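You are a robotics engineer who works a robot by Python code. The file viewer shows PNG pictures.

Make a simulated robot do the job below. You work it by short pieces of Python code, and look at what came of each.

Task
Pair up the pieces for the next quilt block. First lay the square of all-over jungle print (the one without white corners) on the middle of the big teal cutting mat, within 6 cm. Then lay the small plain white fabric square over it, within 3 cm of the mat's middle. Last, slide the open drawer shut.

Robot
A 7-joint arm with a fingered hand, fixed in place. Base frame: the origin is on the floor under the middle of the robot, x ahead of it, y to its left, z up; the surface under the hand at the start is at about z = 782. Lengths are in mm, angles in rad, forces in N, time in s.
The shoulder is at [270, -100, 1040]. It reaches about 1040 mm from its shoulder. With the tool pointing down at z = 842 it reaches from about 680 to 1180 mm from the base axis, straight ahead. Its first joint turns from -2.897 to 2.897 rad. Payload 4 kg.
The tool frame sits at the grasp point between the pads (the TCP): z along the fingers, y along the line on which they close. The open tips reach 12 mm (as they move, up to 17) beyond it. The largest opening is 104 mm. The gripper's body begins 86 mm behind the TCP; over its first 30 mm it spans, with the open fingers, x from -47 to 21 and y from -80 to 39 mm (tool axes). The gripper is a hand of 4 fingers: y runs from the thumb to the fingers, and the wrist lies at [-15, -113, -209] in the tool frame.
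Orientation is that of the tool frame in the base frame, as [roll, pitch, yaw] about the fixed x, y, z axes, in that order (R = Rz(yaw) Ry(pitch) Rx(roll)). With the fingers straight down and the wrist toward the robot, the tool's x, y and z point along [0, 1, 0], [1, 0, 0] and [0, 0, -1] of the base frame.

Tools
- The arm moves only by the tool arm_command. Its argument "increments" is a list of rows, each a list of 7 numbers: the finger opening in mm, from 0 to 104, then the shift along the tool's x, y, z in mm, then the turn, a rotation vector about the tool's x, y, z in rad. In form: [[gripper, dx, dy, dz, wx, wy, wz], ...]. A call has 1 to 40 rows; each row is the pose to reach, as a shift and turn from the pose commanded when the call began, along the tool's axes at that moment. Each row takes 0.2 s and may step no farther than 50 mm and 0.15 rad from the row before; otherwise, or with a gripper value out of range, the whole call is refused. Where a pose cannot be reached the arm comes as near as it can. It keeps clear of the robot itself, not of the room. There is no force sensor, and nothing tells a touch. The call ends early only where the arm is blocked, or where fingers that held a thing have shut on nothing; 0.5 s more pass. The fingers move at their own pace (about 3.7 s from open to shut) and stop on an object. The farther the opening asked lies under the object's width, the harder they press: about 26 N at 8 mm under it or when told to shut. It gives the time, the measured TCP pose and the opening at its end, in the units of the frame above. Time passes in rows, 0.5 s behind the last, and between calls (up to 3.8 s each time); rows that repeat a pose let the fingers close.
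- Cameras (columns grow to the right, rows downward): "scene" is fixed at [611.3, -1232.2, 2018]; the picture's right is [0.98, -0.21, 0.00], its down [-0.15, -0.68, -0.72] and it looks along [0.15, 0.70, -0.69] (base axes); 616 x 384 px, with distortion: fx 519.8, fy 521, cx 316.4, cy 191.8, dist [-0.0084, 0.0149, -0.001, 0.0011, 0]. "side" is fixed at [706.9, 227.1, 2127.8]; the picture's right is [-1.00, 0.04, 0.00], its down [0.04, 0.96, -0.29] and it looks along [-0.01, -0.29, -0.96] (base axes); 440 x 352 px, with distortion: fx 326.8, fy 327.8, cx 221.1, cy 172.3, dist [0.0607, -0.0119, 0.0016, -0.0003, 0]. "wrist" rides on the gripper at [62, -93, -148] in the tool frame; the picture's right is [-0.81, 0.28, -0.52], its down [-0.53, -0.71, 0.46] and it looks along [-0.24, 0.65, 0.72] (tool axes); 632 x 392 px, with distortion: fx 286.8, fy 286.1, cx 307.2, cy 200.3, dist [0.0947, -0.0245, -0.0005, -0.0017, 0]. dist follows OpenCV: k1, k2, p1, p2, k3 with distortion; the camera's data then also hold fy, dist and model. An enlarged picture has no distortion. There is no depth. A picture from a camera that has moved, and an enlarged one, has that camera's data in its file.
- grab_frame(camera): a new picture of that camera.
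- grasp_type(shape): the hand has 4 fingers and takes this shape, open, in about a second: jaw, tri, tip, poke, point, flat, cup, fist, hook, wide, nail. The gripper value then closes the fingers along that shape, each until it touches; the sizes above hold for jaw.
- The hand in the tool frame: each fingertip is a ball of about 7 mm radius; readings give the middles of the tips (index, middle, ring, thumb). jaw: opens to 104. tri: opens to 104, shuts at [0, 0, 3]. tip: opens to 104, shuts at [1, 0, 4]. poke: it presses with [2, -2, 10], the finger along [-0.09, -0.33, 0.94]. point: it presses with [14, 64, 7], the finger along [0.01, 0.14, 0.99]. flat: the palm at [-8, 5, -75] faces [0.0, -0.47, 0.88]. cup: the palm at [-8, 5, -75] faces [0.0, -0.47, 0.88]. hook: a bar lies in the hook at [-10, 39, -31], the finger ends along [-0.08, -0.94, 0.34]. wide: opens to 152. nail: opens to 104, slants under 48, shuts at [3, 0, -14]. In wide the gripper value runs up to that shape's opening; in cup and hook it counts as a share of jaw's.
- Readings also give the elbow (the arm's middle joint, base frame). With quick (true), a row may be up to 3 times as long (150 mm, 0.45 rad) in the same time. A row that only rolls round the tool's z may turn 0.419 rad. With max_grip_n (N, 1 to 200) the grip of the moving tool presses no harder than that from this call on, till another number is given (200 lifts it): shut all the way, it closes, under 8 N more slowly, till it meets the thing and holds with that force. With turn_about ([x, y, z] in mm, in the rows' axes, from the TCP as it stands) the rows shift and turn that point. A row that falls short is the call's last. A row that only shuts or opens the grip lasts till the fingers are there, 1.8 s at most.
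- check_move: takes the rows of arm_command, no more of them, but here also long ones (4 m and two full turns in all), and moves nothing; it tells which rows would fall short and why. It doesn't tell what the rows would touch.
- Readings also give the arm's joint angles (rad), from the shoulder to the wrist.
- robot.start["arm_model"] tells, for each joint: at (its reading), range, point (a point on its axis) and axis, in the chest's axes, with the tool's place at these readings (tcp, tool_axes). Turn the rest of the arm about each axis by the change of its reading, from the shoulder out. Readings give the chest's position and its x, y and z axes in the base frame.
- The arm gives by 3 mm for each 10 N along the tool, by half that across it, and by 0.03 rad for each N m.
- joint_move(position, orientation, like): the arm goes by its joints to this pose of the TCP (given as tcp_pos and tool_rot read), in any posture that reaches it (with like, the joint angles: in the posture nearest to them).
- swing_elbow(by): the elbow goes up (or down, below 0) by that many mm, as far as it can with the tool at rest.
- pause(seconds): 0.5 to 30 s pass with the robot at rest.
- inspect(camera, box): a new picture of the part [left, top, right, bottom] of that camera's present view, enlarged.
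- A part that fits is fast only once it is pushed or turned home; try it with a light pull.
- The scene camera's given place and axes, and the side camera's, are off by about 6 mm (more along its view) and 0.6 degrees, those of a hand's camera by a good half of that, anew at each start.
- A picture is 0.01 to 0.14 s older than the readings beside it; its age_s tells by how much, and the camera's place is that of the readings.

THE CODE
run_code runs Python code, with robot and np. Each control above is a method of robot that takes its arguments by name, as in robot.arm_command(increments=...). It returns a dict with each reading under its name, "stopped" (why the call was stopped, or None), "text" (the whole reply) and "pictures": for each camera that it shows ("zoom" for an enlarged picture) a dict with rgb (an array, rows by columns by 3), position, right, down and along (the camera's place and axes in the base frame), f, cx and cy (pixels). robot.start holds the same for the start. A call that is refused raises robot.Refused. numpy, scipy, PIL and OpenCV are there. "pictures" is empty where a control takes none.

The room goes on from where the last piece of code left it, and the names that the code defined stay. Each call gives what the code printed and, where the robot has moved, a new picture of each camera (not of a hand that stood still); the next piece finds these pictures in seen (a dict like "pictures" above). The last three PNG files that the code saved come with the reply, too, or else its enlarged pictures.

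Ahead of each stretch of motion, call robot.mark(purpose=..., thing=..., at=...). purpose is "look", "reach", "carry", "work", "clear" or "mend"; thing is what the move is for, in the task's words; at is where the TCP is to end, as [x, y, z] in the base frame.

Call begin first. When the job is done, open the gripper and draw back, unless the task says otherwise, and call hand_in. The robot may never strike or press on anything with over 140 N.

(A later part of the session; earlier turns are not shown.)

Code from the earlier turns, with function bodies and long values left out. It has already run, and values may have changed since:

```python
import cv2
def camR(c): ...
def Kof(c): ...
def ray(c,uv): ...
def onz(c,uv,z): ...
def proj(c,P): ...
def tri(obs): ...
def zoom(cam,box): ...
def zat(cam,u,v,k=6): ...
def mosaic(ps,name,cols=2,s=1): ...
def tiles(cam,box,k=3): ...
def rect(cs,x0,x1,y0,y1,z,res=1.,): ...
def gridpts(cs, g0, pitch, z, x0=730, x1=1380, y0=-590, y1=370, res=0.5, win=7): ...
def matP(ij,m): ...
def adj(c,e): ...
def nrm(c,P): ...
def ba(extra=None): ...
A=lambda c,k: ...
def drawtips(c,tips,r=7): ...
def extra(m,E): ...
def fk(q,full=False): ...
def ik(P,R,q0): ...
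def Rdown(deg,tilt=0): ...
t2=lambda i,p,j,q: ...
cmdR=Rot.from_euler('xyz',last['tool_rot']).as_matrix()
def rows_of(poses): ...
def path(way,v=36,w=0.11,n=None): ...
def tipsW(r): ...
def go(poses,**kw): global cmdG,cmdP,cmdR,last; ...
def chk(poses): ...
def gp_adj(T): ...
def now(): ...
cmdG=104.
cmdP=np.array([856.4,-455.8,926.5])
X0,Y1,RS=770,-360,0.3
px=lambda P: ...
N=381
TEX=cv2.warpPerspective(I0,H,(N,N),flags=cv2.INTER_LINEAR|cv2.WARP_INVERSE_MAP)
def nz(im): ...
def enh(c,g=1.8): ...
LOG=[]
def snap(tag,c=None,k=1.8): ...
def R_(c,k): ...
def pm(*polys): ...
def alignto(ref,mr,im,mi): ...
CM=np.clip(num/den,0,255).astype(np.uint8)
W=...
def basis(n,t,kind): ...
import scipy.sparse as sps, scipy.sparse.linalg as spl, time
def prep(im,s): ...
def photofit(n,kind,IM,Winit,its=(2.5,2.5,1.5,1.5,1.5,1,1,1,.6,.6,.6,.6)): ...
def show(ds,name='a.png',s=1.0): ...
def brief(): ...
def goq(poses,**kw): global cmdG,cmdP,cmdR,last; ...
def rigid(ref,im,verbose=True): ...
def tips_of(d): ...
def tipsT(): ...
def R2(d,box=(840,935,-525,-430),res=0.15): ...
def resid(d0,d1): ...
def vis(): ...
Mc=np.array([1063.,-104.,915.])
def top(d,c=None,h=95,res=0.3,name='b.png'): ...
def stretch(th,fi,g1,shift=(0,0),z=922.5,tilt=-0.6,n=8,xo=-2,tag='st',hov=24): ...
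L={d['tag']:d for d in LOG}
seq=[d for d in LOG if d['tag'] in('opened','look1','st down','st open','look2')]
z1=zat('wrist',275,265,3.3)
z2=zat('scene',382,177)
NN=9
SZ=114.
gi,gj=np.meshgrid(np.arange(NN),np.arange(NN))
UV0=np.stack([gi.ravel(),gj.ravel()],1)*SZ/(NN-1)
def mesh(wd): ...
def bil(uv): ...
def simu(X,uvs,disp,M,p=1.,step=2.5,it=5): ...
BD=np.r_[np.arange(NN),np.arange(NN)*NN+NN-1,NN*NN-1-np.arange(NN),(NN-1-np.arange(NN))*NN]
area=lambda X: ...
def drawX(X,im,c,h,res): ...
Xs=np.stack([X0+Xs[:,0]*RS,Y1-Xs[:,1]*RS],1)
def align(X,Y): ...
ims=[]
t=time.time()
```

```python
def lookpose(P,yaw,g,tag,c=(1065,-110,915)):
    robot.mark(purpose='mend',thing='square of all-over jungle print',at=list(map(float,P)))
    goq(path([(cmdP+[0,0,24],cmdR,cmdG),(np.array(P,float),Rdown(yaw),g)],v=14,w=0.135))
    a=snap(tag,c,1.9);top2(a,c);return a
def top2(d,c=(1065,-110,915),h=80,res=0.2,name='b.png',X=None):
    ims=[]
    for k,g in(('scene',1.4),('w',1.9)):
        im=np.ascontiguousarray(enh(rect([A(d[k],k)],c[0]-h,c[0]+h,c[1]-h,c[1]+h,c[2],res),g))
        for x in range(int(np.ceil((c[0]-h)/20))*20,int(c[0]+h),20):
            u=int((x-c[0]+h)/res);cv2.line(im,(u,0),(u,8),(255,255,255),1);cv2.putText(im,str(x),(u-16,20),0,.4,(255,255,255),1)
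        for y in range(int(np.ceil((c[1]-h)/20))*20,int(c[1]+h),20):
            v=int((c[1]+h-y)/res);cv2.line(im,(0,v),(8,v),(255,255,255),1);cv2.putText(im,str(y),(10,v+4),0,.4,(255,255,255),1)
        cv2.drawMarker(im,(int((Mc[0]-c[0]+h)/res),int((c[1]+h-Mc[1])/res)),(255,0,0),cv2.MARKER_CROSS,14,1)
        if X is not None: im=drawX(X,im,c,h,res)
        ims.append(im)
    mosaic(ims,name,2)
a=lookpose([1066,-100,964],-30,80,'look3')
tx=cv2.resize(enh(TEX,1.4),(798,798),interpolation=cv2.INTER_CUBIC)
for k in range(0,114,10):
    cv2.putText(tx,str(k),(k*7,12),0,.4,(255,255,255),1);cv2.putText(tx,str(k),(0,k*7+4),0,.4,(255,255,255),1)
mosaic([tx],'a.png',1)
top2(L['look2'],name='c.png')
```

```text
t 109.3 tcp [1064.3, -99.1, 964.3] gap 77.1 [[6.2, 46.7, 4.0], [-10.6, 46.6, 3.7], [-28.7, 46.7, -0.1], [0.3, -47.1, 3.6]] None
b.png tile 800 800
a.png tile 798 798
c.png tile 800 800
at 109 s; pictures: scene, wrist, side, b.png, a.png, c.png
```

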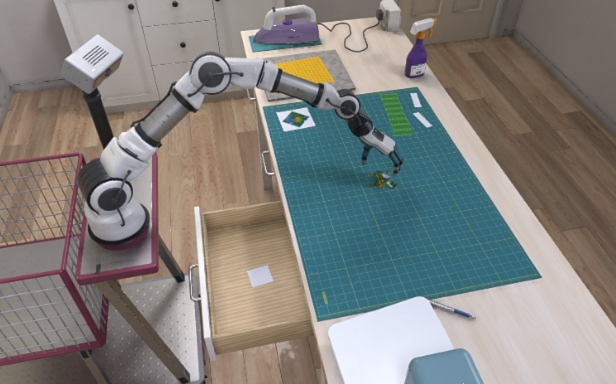

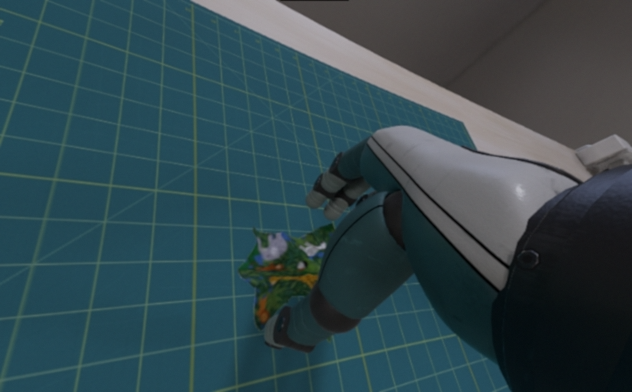

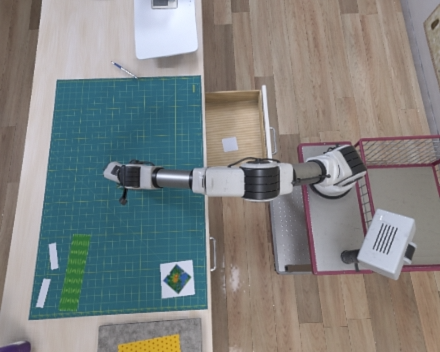

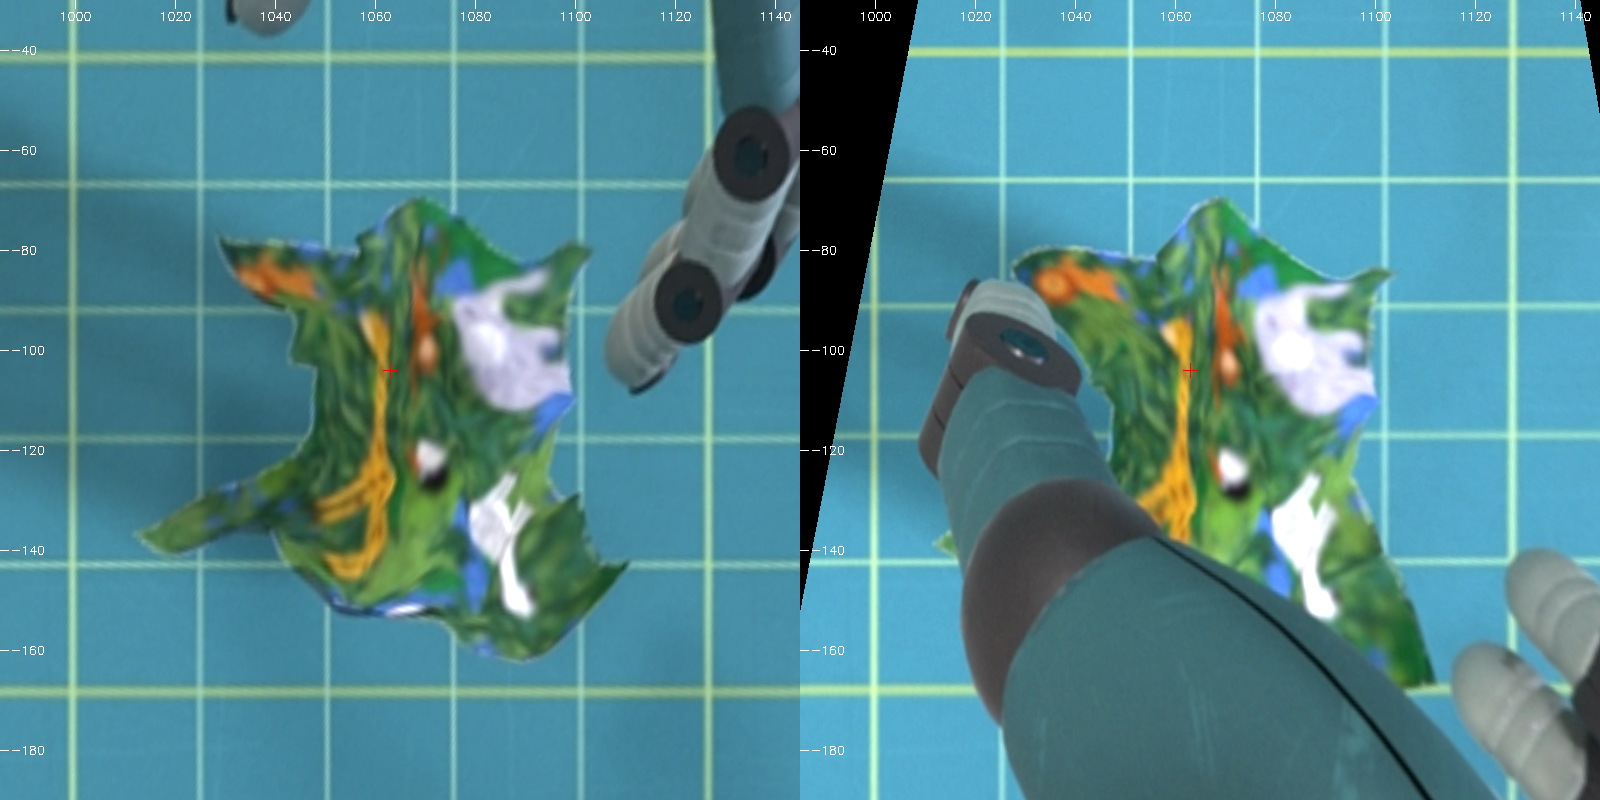

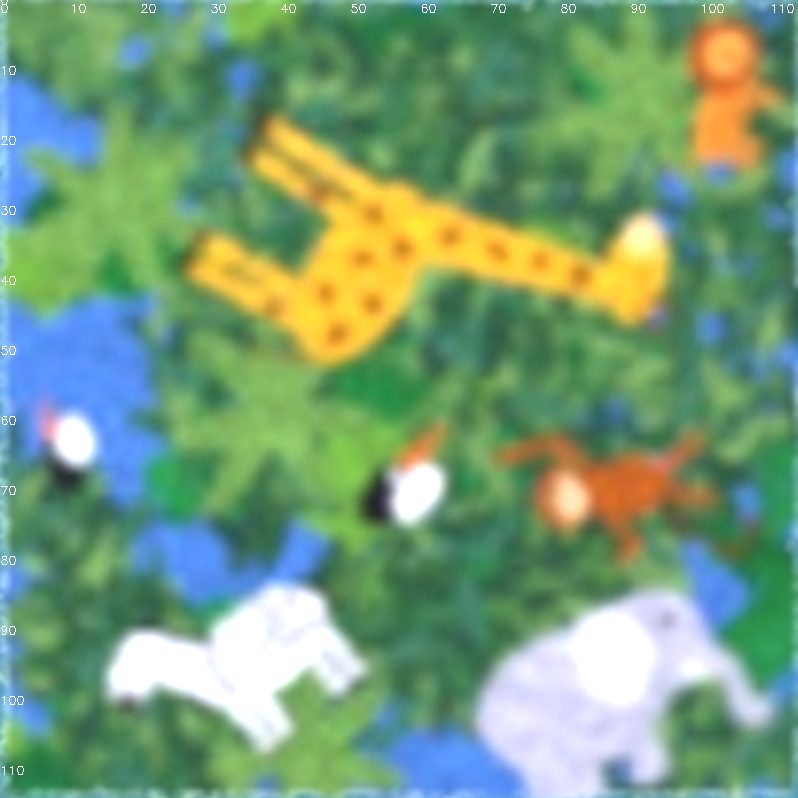

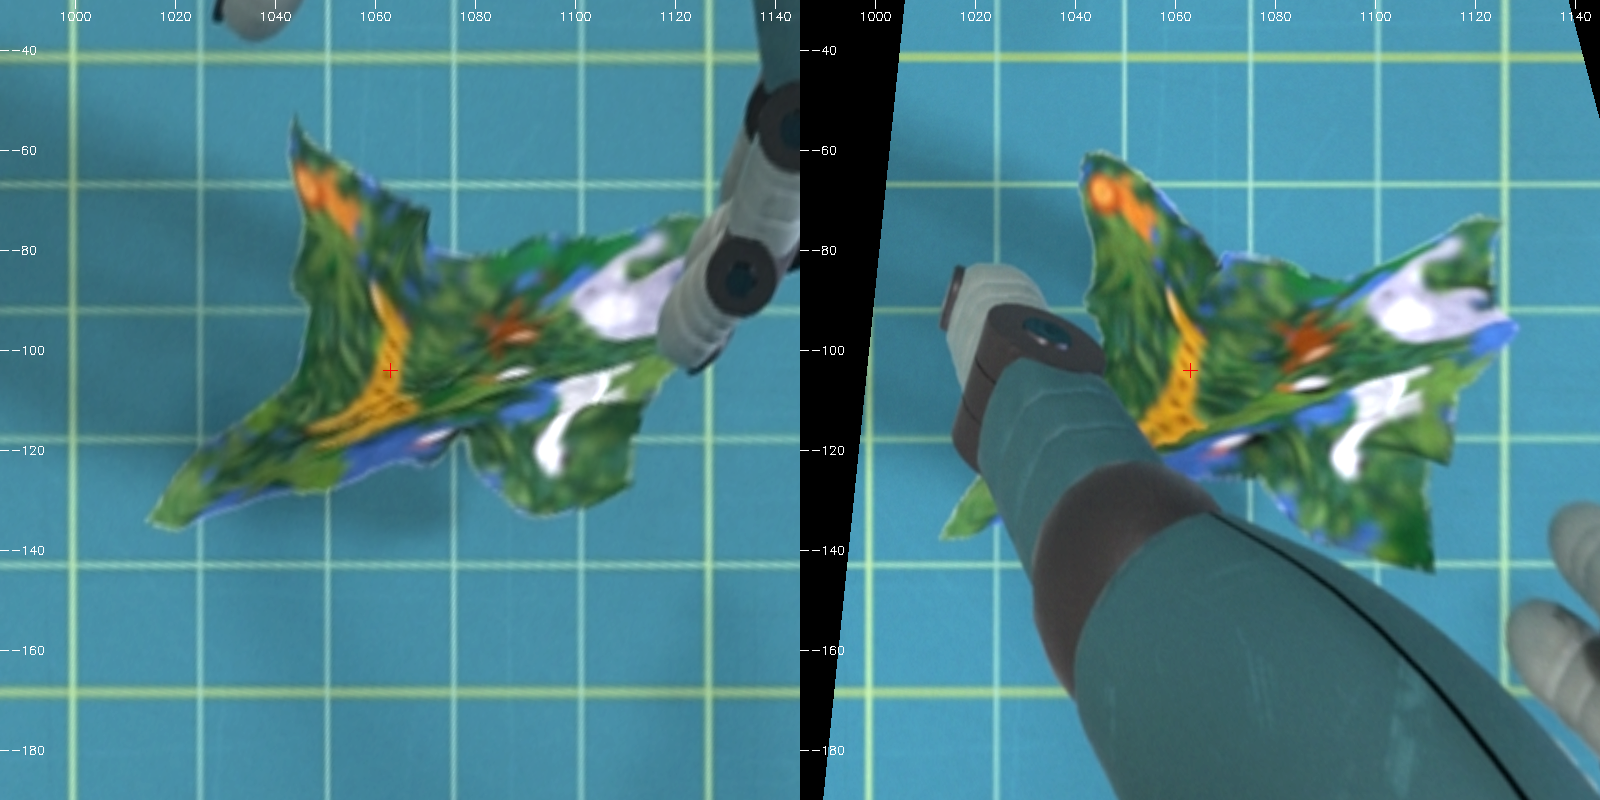

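```python
FT=dict(C00=(0,0),C10=(114,0),C11=(114,114),C01=(0,114),L=(103.5,8),Lr=(104,23),Gh=(92,34),Gs=(60,34),Gr=(47,50),Gf=(37,20),Gb=(28.5,36),Mf=(81,71),T=(59.5,70),T2=(10.5,63),Zh=(20,95),Zb=(40,90),Zf=(51,97),El=(88,94),Et=(108,101),Er=(68.5,101),B1=(102,84),B2=(64,110),B3=(27,80),tg=(36,2),lb=(2,20),lg=(3,40),rb=(113,25),rg=(114,62),lb2=(3,102),tm=(62,0),tq=(85,0),bq=(32,114),lm=(0,78))
F2=dict(C00=(146,528),C10=(290,140),C11=(702,220),C01=(633,525),L=(304,189),Lr=(350,232),Gh=(375,297),Gs=(383,385),Gr=(412,412),Gf=(308,432),Gb=(318,446),Mf=(519,343),T=(512,379),T2=(433,441),Zh=(548,458),Zb=(575,395),Zf=(630,370),El=(610,316),Et=(657,243),Er=(640,342),B1=(560,278),B2=(695,333),B3=(527,413),tg=(262,412),lb=(215,505),lg=(320,480),rb=(370,190),rg=(480,258),lb2=(560,522),tm=(303,350),tq=(290,260),bq=(645,430),lm=(470,460))
F3=dict(C00=(135,540),C10=(215,252),C11=(594,260),C01=(632,620),L=(255,280),Lr=(315,293),Gh=(373,328),Gs=(378,455),Gr=(385,505),Gf=(318,515),Gb=(325,558),Mf=(428,358),T=(430,462),T2=(402,612),Zh=(521,603),Zb=(492,522),Zf=(514,476),El=(490,347),Et=(545,280),Er=(520,410),B1=(455,280),B2=(555,412),B3=(477,577),tg=(285,472),lb=(215,540),lg=(320,592),rb=(315,252),rg=(425,200),lb2=(560,655),tm=(312,415),tq=(280,340),bq=(585,515),lm=(455,630))
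def est(F,prior=None,lam=0.15,org=(985,-30),res=.2):
    Bm=np.array([bil(FT[k]) for k in F]);P=np.array([(org[0]+v[0]*res,org[1]-v[1]*res) for v in F.values()])
    D2=np.diff(np.eye(NN),2,axis=0);D1=np.diff(np.eye(NN),axis=0);I=np.eye(NN)
    Rg=np.vstack([np.kron(I,D2),np.kron(D2,I),1.4*np.kron(D1,D1)])*lam
    X0_=np.zeros((NN*NN,2)) if prior is None else prior
    return X0_+np.linalg.lstsq(np.vstack([Bm,Rg]),np.vstack([P-Bm@X0_,np.zeros((len(Rg),2))]),rcond=None)[0]
gg=np.stack(np.meshgrid(np.arange(0,114.1,1.5),np.arange(0,114.1,1.5)),-1).reshape(-1,2);GB=np.array([bil(g) for g in gg])
def inv(X,p):
    d=np.linalg.norm(GB@X-p,axis=1);k=d.argmin();return gg[k],d[k]
X2,X3=est(F2),est(F3);print(area(X2),area(X3))
def simu(X,uvs,disp,M,p=1.,asym=1.,step=2.5,it=5):
    Ed,w,L0=M;X=X.copy();disp=np.array(disp,float);n=max(2,int(np.linalg.norm(np.ptp(disp,axis=0))/step))
    C=np.kron(np.array([bil(u) for u in uvs]),np.eye(2));CC=1e3*C.T@C;rhs=1e3*C.T@(disp/n).ravel();ar=np.arange(len(Ed));dl=np.full(len(Ed),.2)
    for s in range(n):
        D=X[Ed[:,1]]-X[Ed[:,0]];l=np.linalg.norm(D,axis=1);D/=l[:,None]+1e-9
        J=np.zeros((len(Ed),NN*NN,2));J[ar,Ed[:,1]]=D;J[ar,Ed[:,0]]=-D;J=J.reshape(len(Ed),-1);act=l>L0
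        for k in range(it):
            ww=w*(np.abs(dl)+.01)**(p-2)*.2**(2-p)*np.where(dl>0,1,1/asym);pen=60.*act
            dx=np.linalg.solve((J.T*(ww+pen))@J+CC+1e-3*np.eye(2*NN*NN),rhs+J.T@(pen*(L0-l)*np.where(l>L0,.3,1)))
            dl=J@dx;act=l+dl>L0
        X+=dx.reshape(-1,2)
    return X
uvs=[inv(X2,p)[0] for p in [(1078.6,-86),(1084.7,-114.7),(1068.6,-116.1)]];print(uvs)
disp=[bil(u)@(X3-X2) for u in uvs];print(disp)
res_=[]
for p in(1,1.4,2):
    for wd in(.3,.7,1,2):
        for asym in(1,2,4,10):
            X=simu(X2,uvs,disp,mesh(wd),p,asym);res_.append((np.sqrt(((X-X3)**2).sum(1).mean()).round(2),p,wd,asym,round(area(X),2)))
res_.sort();print(np.array(res_))
_,p,wd,asym,_=res_[0]
L={d['tag']:d for d in LOG}
top2(L['look2'],name='a.png',X=X2);top2(L['look3'],name='b.png',X=X3);top2(L['look3'],name='c.png',X=simu(X2,uvs,disp,mesh(wd),p,asym))
```

```text
0.3436169802774598 0.38965929596844395
[array([106.5,  60. ]), array([22.5, 75. ]), array([24., 57.])]
[array([-10.577,   7.798]), array([ -8.622, -33.54 ]), array([ -5.866, -30.368])]
[[ 5.14  2.    0.7   4.    0.37]
 [ 5.29  2.    1.    4.    0.36]
 [ 5.45  2.    1.    2.    0.4 ]
 [ 5.67  2.    0.7   2.    0.4 ]
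 [ 5.84  1.4   1.    2.    0.38]
 [ 5.84  2.    0.3   4.    0.37]
 [ 5.87  2.    2.    2.    0.39]
 [ 5.94  2.    2.    1.    0.42]
 [ 5.98  1.4   0.7   4.    0.34]
 [ 6.09  2.    0.3  10.    0.32]
 [ 6.14  1.4   1.    4.    0.34]
 [ 6.19  1.4   0.7   2.    0.39]
 [ 6.22  1.4   2.    1.    0.41]
 [ 6.24  2.    1.    1.    0.43]
 [ 6.25  2.    0.7  10.    0.31]
 [ 6.32  1.    2.    1.    0.4 ]
 [ 6.34  1.    1.    2.    0.36]
 [ 6.39  2.    2.    4.    0.35]
 [ 6.53  1.4   2.    2.    0.37]
 [ 6.55  1.4   1.    1.    0.42]
 [ 6.59  1.    0.7   2.    0.36]
 [ 6.64  2.    0.7   1.    0.44]
 [ 6.68  1.    1.    1.    0.41]
 [ 6.68  2.    0.3   2.    0.41]
 [ 6.74  2.    1.   10.    0.31]
 [ 6.77  1.4   0.3   4.    0.34]
 [ 6.97  1.    2.    2.    0.35]
 [ 6.99  1.    1.    4.    0.32]
 [ 7.15  1.4   0.7   1.    0.43]
 [ 7.17  1.    0.7   4.    0.32]
 [ 7.21  1.4   2.    4.    0.34]
 [ 7.29  1.4   0.3   2.    0.39]
 [ 7.37  1.    0.7   1.    0.41]
 [ 7.42  1.    0.3   2.    0.37]
 [ 7.45  1.    0.3   4.    0.32]
 [ 7.65  2.    0.3   1.    0.44]
 [ 7.7   2.    2.   10.    0.31]
 [ 7.96  1.4   0.3  10.    0.28]
 [ 8.06  1.4   0.7  10.    0.28]
 [ 8.11  1.    2.    4.    0.32]
 [ 8.28  1.4   0.3   1.    0.43]
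 [ 8.3   1.4   1.   10.    0.28]
 [ 8.64  1.    0.3   1.    0.43]
 [ 8.83  1.4   2.   10.    0.28]
 [ 9.44  1.    2.   10.    0.26]
 [ 9.48  1.    0.3  10.    0.25]
 [ 9.66  1.    1.   10.    0.25]
 [10.43  1.    0.7  10.    0.24]]
a.png tile 800 800
b.png tile 800 800
c.png tile 800 800
at 109 s; pictures: a.png, b.png, c.png
```

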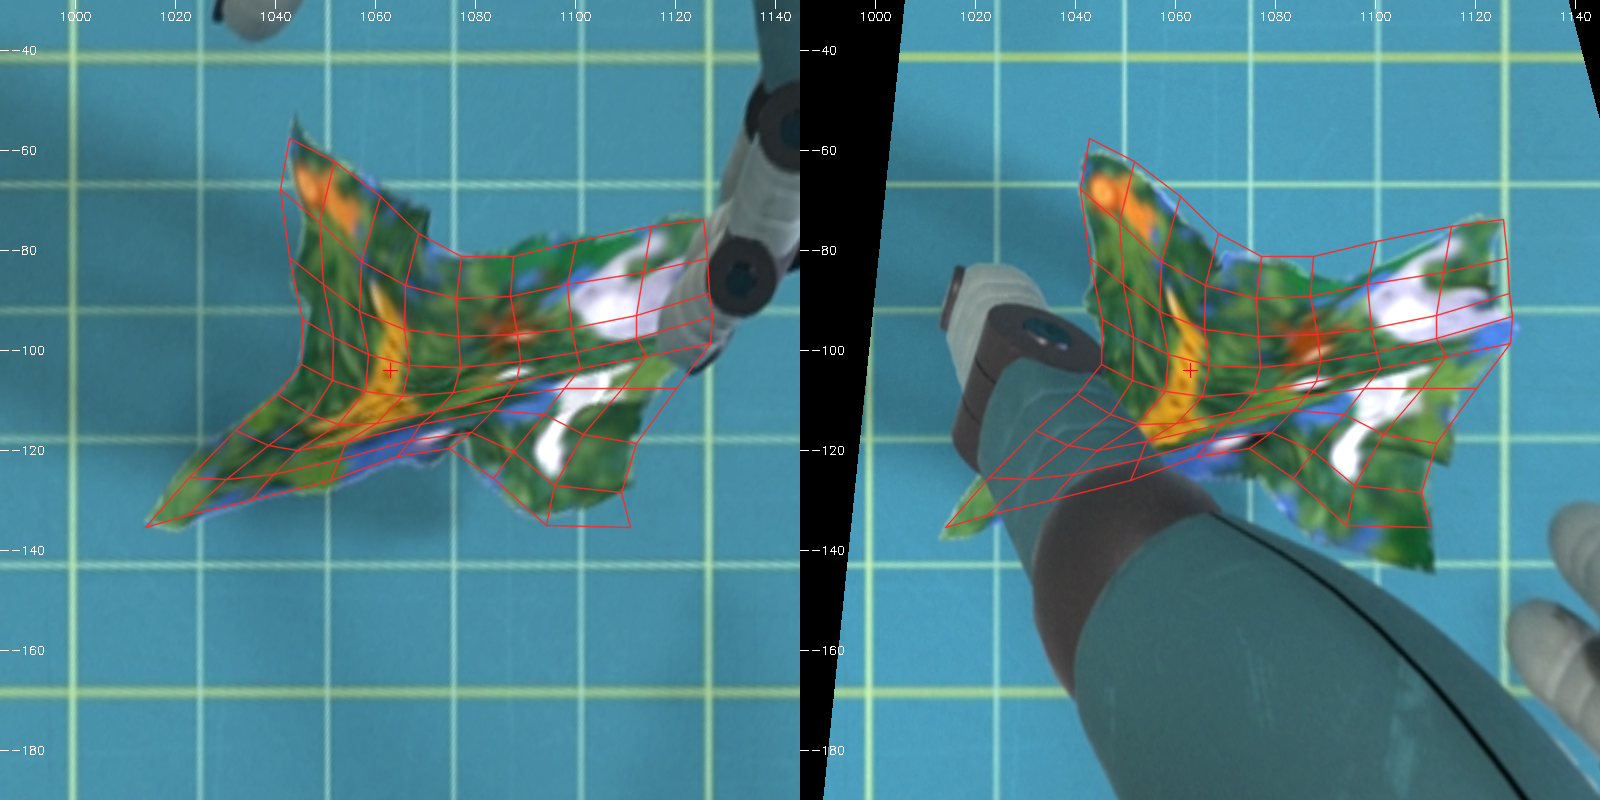

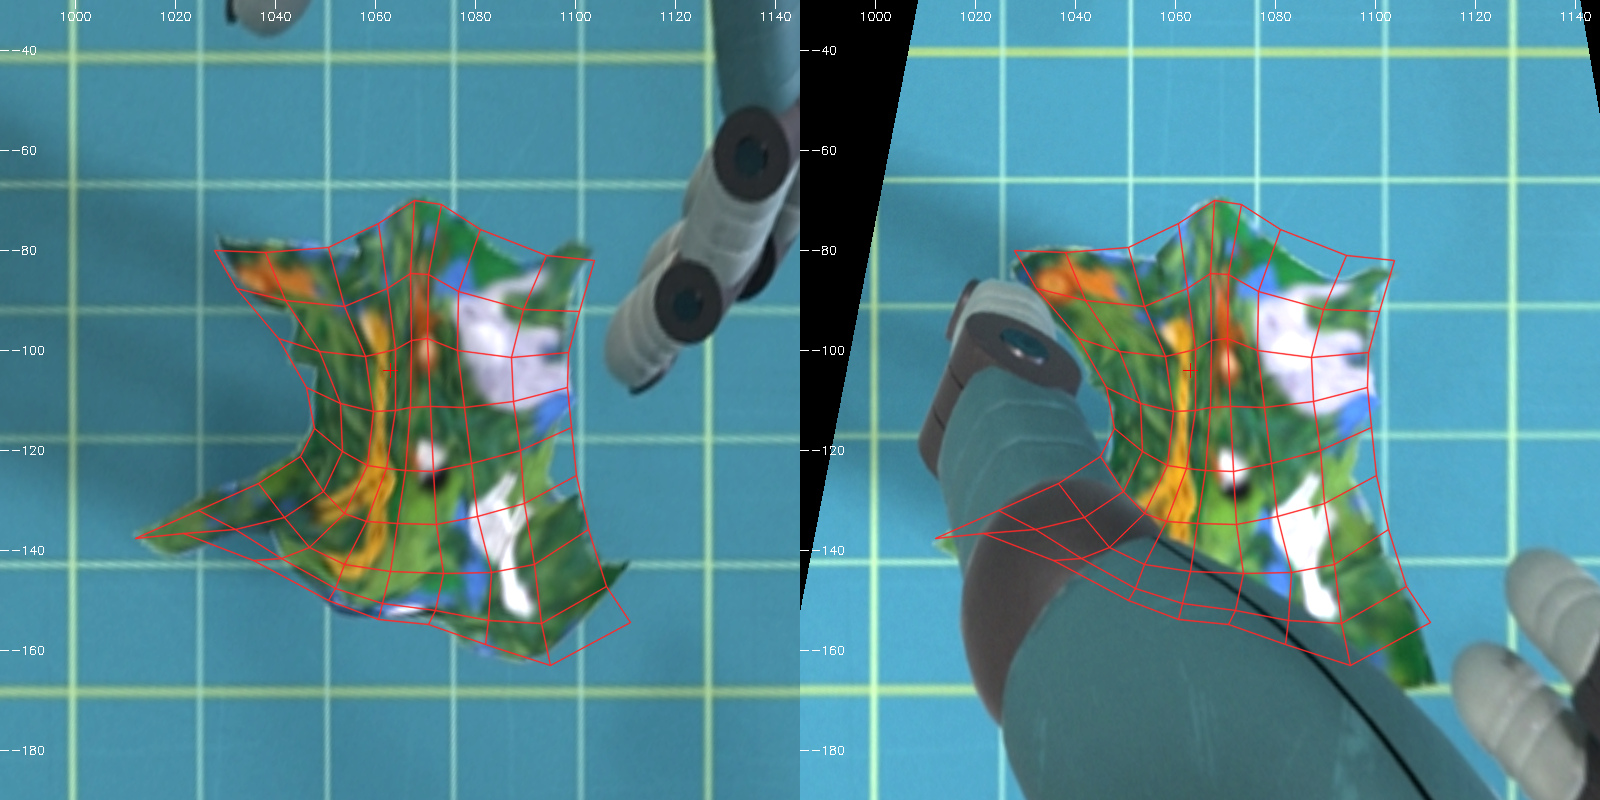

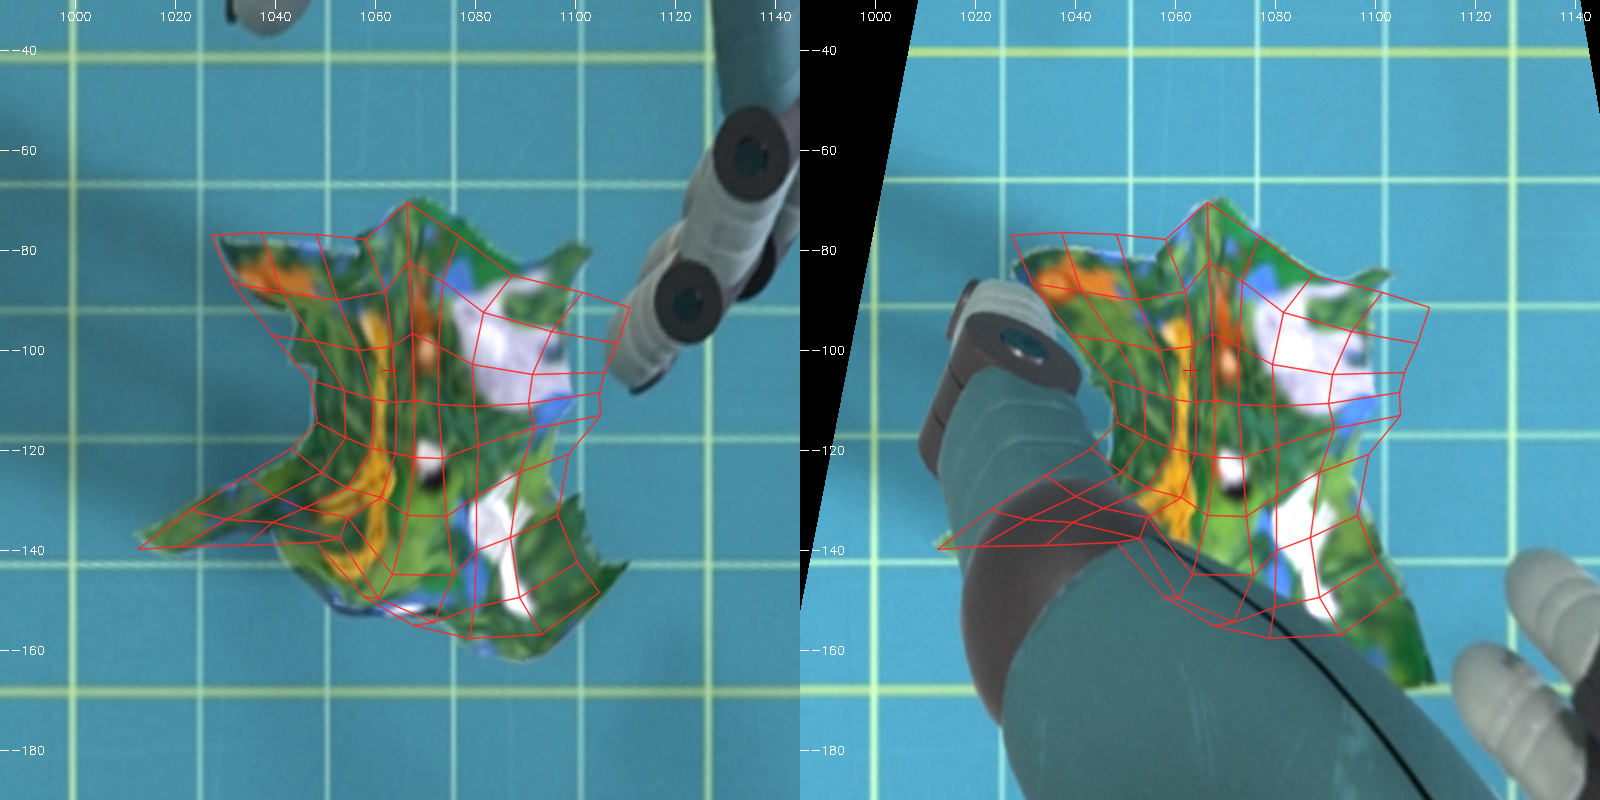

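```python
import os;print(os.cpu_count())
def inside(X,p): return cv2.pointPolygonTest(X[BD].astype(np.float32),(float(p[0]),float(p[1])),True)
def cand(X,rng,fx,mar=4.5):
    lo,hi=X.min(0),X.max(0)
    while True:
        th=rng.uniform(lo,hi)
        if inside(X,th)<mar: continue
        for _ in range(20):
            yaw=rng.uniform(-135,75);Ld=rng.uniform(18,105);a=np.radians(yaw);y=np.array([np.cos(a),np.sin(a)]);x=np.array([-y[1],y[0]])
            if all(inside(X,th+Ld*y+f*x)>=mar for f in fx): return np.r_[th,yaw,Ld,rng.uniform(.5,1)]
def apply(X,c,fx,mp,mar=4.5):
    th=c[:2];a=np.radians(c[2]);y=np.array([np.cos(a),np.sin(a)]);x=np.array([-y[1],y[0]])
    pts=[th]+[th+c[3]*y+f*x for f in fx]
    if min(inside(X,p) for p in pts)<mar or c[3]<17 or not -135<=c[2]<=75: return X,0
    uv=[inv(X,p)[0] for p in pts]
    mx=min(np.sqrt(max(np.sum((u-uv[0])**2)*.93**2-f*f,0)) for u,f in zip(uv[1:],fx));d=(min(mx,116)-c[3])*min(c[4],1)
    if d<4: return X,0
    return simu(X,uv,[-y*d/2]+[y*d/2]*len(fx),*mp,step=4,it=3),d
def best(X,fx,mp,rng,n=160,m=80,score=area):
    cs=[cand(X,rng,fx) for _ in range(n)];rs=[apply(X,c,fx,mp) for c in cs];k=np.argmax([score(r[0]) for r in rs]);c,r=cs[k],rs[k]
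    for _ in range(m):
        c2=c+rng.normal(0,1,5)*[3,3,6,4,.1];r2=apply(X,c2,fx,mp)
        if score(r2[0])>score(r[0]): c,r=c2,r2
    return c,r
rng=np.random.default_rng(0);t=time.time();ims=[]
for fx,mp in[((6,-11),(mesh(1),2,2.5)),((6,-11,-28),(mesh(1),2,2.5)),((6,-11),(mesh(1),1.4,1.))]:
    X=X3.copy();print(fx,mp[1:])
    for s in range(8):
        c,(X,d)=best(X,fx,mp,rng);print('  ',c.round(1),round(d),round(area(X),3))
        ims.append(drawX(X,np.zeros((200,200,3),np.uint8),X.mean(0),80,.8))
print(time.time()-t);mosaic(ims,'a.png',8)
```

```text
2
(6, -11) (2, 2.5)
   [1049.6 -104.1    1.5   32.8    0.9] 35 0.443
   [1083.8  -86.7 -123.5   46.7    0.7] 16 0.473
   [1056.7  -89.6  -50.5   61.9    1.3] 32 0.522
   [1067.  -146.6   44.7   44.8    1.1] 19 0.549
   [1051.  -111.3  -34.8   67.8    0.8] 15 0.572
   [1087.9  -84.4 -131.3   52.8    1.1] 14 0.601
   [1034.6 -149.5   56.8   67.6    0.9] 12 0.612
   [1055.9 -102.2  -60.7   45.2    1. ] 11 0.629
(6, -11, -28) (2, 2.5)
   [1052.2 -112.2   11.2   33.1    0.7] 31 0.446
   [1057.2  -88.7  -31.8   56.9    1.1] 22 0.483
   [1095.1  -87.6 -120.6   51.9    1.1] 26 0.528
   [1041.7 -108.3  -14.4   60.9    1.3] 14 0.549
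   [1049.7 -151.1   72.5   57.5    1.8] 21 0.582
   [1042.5 -102.3  -49.7   50.8    0.8] 10 0.603
   [1048.9 -123.5    9.5   67.8    1.1] 11 0.618
   [1052.6  -86.8  -54.3   62.3    1.1] 6 0.627
(6, -11) (1.4, 1.0)
   [1049.4 -122.8   43.6   53.1    1. ] 41 0.508
   [1049.2  -99.1  -30.1   58.3    1.2] 30 0.594
   [1071.9 -142.4   63.1   40.2    1.1] 17 0.635
   [1038.6 -114.4  -13.2   76.8    1. ] 15 0.678
   [1045.3 -144.4   68.6   64.     1.1] 10 0.707
   [1065.   -85.9  -38.2   57.4    0.7] 0 0.707
   [1068.2 -131.2   36.1   53.8    0.6] 0 0.707
   [1083.6  -90.8 -115.    34.8    1. ] 0 0.707
12.494327068328857
a.png tile 200 200
at 109 s; pictures: a.png
```

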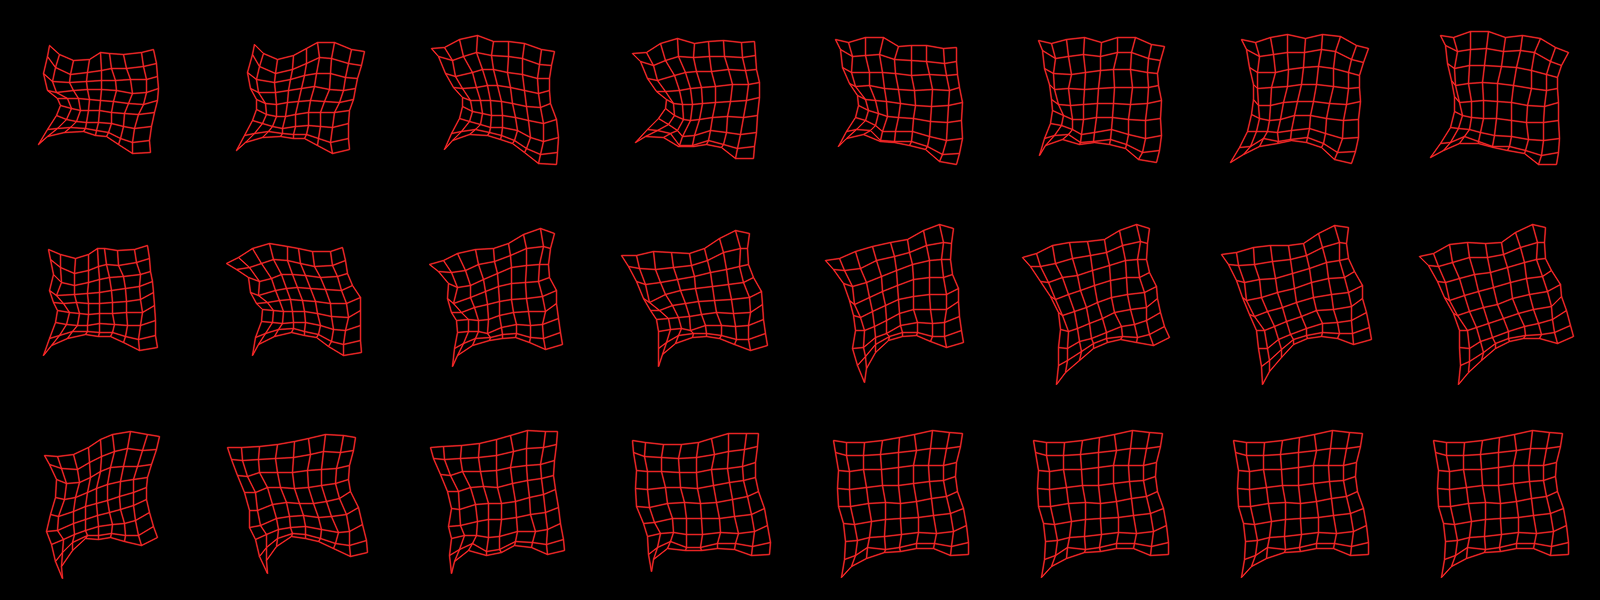

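```python
def geom(X,s):
    th=bil(s[:2])@X;fi=bil(s[2:4])@X;D=fi-th;Ld=np.linalg.norm(D)
    return th,fi,np.degrees(np.arctan2(D[1],D[0])+2.5/Ld),Ld
def apply2(X,s,mp,fx=(6,-11),mar=4.5):
    th,fi,yaw,Ld=geom(X,s);a=np.radians(yaw);y=np.array([np.cos(a),np.sin(a)]);x=np.array([-y[1],y[0]])
    pts=[th]+[th+Ld*y+f*x for f in fx]
    pen=sum(max(0,mar-inside(X,p)) for p in pts)*.01+max(0,-115-yaw,yaw-60)*.003+max(0,18-Ld)*.01
    uv=[inv(X,p)[0] for p in pts]
    mx=min(np.sqrt(max(np.sum((u-uv[0])**2)*.97**2-f*f,0)) for u,f in zip(uv[1:],fx));d=(min(mx,117)-Ld)*np.clip(s[4],0,1)
    if d<1: return X,0,pen
    return simu(X,uv,[-y*d/2]+[y*d/2]*len(fx),*mp,step=5,it=3),d,pen
def score(X):
    a,b=X-X.mean(0),UV0-UV0.mean(0);return area(X)-0.006*np.sqrt(((align(UV0,X)-X)**2).sum(1).mean())
def rnd(rng):
    e=rng.uniform(0,2*np.pi);v=np.array([np.cos(e),np.sin(e)]);e2=e+np.pi+rng.normal(0,.7);w=np.array([np.cos(e2),np.sin(e2)])
    return np.r_[57+v/np.abs(v).max()*rng.uniform(38,50),57+w/np.abs(w).max()*rng.uniform(34,48),rng.uniform(.6,1)]
def plan(X,K,mp,T,seed=0,S=None):
    rng=np.random.default_rng(seed);t0=time.time();S=[] if S is None else list(S);Xs_=[X];pens=[]
    for k in range(K):
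        cs=[S[k]] if k<len(S) else [rnd(rng) for _ in range(150)]
        rs=[apply2(Xs_[-1],c,mp) for c in cs];j=np.argmax([score(r[0])-r[2] for r in rs])
        if k>=len(S): S.append(cs[j])
        Xs_.append(rs[j][0]);pens.append(rs[j][2])
    ev=lambda Xs_,pens: score(Xs_[-1])+.15*np.mean([score(x) for x in Xs_])-sum(pens)
    f=ev(Xs_,pens)
    while time.time()-t0<T:
        k=rng.integers(K);S2=list(S);S2[k]=rnd(rng) if rng.random()<.15 else S[k]+rng.normal(0,1,5)*[5,5,5,5,.1]*rng.choice([.3,1])
        S2[k]=np.clip(S2[k],0,[114]*4+[1]);X2_=Xs_[:k+1];p2=pens[:k]
        for j in range(k,K):
            r=apply2(X2_[-1],S2[j],mp);X2_=X2_+[r[0]];p2=p2+[r[2]]
        f2=ev(X2_,p2)
        if f2>f: S,Xs_,pens,f=S2,X2_,p2,f2
    for k in range(K):
        th,fi,yaw,Ld=geom(Xs_[k],S[k]);print('  ',S[k].round(1),'th',th.round(1),'fi',fi.round(1),'yaw',round(yaw),'L',round(Ld),'d',round(apply2(Xs_[k],S[k],mp)[1]),'area',round(area(Xs_[k+1]),3),round(pens[k],3))
    print('f',f);return S,Xs_,f
mp=(mesh(1),2,2.2);ims=[];PL=[]
for seed in range(3):
    PL.append(plan(X3,6,mp,35,seed));ims+=[drawX(X,np.zeros((200,200,3),np.uint8),X.mean(0),80,.8) for X in PL[-1][1]]
mosaic(ims,'a.png',7)
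```

```text
[49.2 17.3 67.6 91.6  0.9] th [1052.4 -125.5] fi [1082.5 -113.7] yaw 26 L 32 d 35 area 0.44 0.0
   [108.   26.3  25.7 100.4   1. ] th [1049.3  -91. ] fi [1099.6 -135.8] yaw -40 L 67 d 40 area 0.508 0.0
   [ 26.2   5.9 102.4  86.3   1. ] th [1041.1 -142.6] fi [1082.9  -88.3] yaw 54 L 69 d 36 area 0.583 0.003
   [106.1  23.1  29.  102.7   1. ] th [1037.3  -83.9] fi [1112.4 -141.1] yaw -36 L 94 d 15 area 0.619 0.0
   [19.  33.3 85.2 82.3  1. ] th [1054.1 -145.8] fi [1092.4  -91.3] yaw 57 L 67 d 15 area 0.662 0.0
   [ 66.4  11.   23.1 100.8   1. ] th [1041.5 -114.2] fi [1112.5 -147.4] yaw -23 L 78 d 17 area 0.716 0.004
f 0.7372897611442351
   [51.7 12.3 89.3 93.9  0.9] th [1051.4 -122.5] fi [1083.3  -98.2] yaw 41 L 40 d 39 area 0.457 0.0
   [70.4 54.1 34.9 81.6  1. ] th [1066.6 -109.5] fi [1085.9 -127.4] yaw -37 L 26 d 19 area 0.472 0.0
   [104.6  39.3  27.3  94.3   1. ] th [1058.4  -88.5] fi [1101.8 -136.7] yaw -46 L 65 d 28 area 0.529 0.0
   [105.5  78.5  31.7  18.8   1. ] th [1084.   -76.5] fi [1058.9 -142.2] yaw -109 L 70 d 22 area 0.588 0.0
   [91.  24.7 20.3 99.8  1. ] th [1050.8  -97.6] fi [1114.2 -147.6] yaw -37 L 81 d 21 area 0.677 0.001
   [ 18.6  25.6  57.8 103.7   0.9] th [1059.  -154.5] fi [1116.4 -118.3] yaw 34 L 68 d 16 area 0.722 0.0
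f 0.7487049008981004
   [54.5  9.3 80.6 99.6  0.7] th [1050.9 -119.9] fi [1087.3 -104.6] yaw 26 L 39 d 36 area 0.456 0.0
   [108.2  37.7  27.5  94.6   0.9] th [1059.5  -87.5] fi [1097.2 -134.7] yaw -49 L 60 d 32 area 0.5 0.0
   [34.7 10.9 89.5 97.3  1. ] th [1049.6 -135.7] fi [1100.2  -92.2] yaw 43 L 67 d 35 area 0.544 0.0
   [106.1  37.3  23.4  50.5   1. ] th [1056.2  -82. ] fi [1069.3 -135.2] yaw -74 L 55 d 25 area 0.593 0.0
   [64.9 21.3 56.9 94.7  0.8] th [1050.1 -116.9] fi [1098.3 -109.2] yaw 12 L 49 d 14 area 0.634 0.0
   [101.8   9.3  24.5 100.1   1. ] th [1033.1  -83.9] fi [1112.9 -138.6] yaw -33 L 97 d 19 area 0.694 0.0
f 0.715224284680559
a.png tile 200 200
at 109 s; pictures: a.png
```

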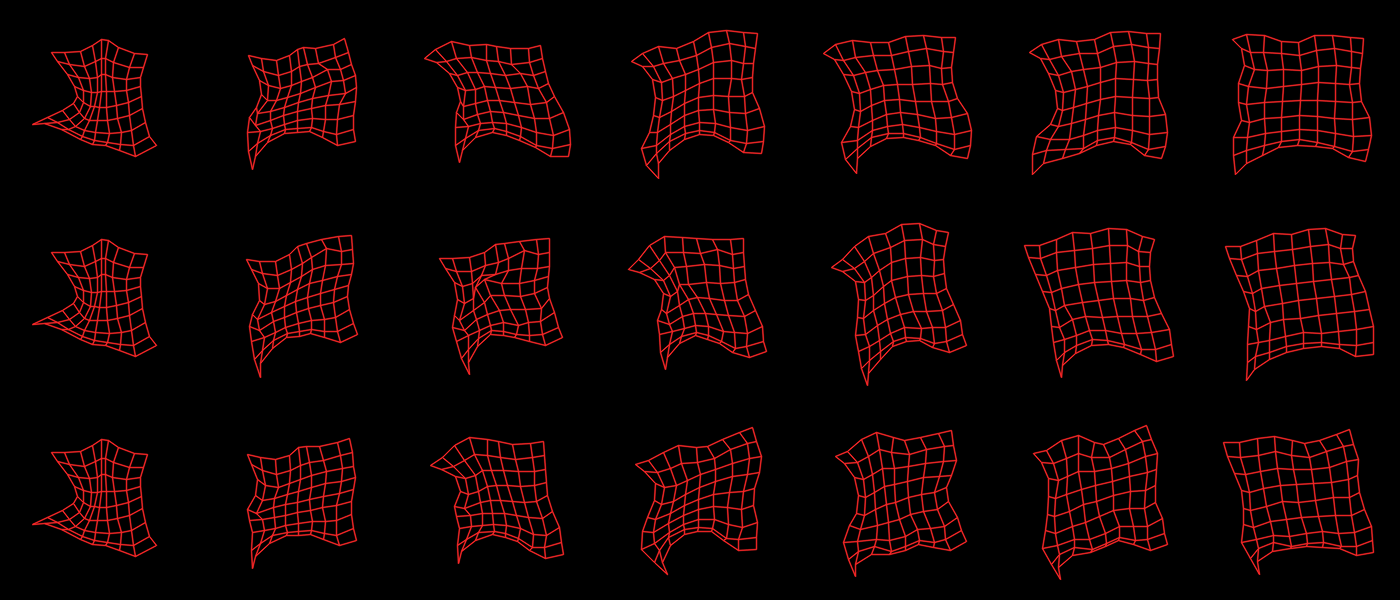

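```python
def stroke(X,th,fi,d,shift,tag,z=920,slip=8):
    th=np.array(th,float);fi=np.array(fi,float);Ld=np.linalg.norm(fi-th)
    stretch(th,fi,min(104,Ld-14.3+d+slip),shift=shift,z=z,tilt=-0.5,n=int((d+slip)/4.5)+1,tag=tag,hov=28)
    y=(fi-th)/Ld;x=np.array([-y[1],y[0]]);uv=[inv(X,p)[0] for p in(th,fi+8.5*x,fi-8.5*x)]
    return simu(X,uv,[-y*d/2,y*d/2,y*d/2],*mp)+shift
Xp=stroke(X3,(1053.5,-121),(1087,-106),38,(5,9),'v1')
a=lookpose([1062,-92,964],-25,70,'look4');top2(a,name='c.png',X=Xp)
```

```text
yaw 27.242951728204826 g0 22.404904304465905 [1070.561 -113.67   920.   ]
t 112.3 tcp [1069.2, -112.4, 928.0] gap 21.3 [[6.9, 18.8, 3.3], [-11.5, 18.1, 4.1], [-27.2, 19.1, -0.2], [-0.1, -19.4, 3.3]] None
(array([1069.642, -112.554,  926.955]), array([3.132, 0.001, 2.043]))
t 115.8 tcp [1074.0, -103.7, 927.3] gap 70.5 [[6.9, 43.1, 4.1], [-11.5, 39.9, 2.2], [-27.7, 40.7, 0.5], [0.1, -44.0, 3.0]] None
(array([1075.803, -104.266,  925.869]), array([3.133, 0.005, 2.048]))
[[  8.405  41.911   3.366]
 [ -8.999  38.583   2.337]
 [-25.944  34.375   0.3  ]
 [  2.297 -46.712   2.592]]
a.png tile 821 505
b.png tile 634 634
t 118.9 tcp [1061.0, -90.7, 966.1] gap 68.8 [[5.5, 42.3, 3.9], [-11.6, 42.1, 3.1], [-28.4, 41.6, 1.6], [0.2, -42.8, 2.3]] None
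b.png tile 800 800
c.png tile 800 800
at 119 s; pictures: scene, wrist, side, a.png, b.png, c.png
```

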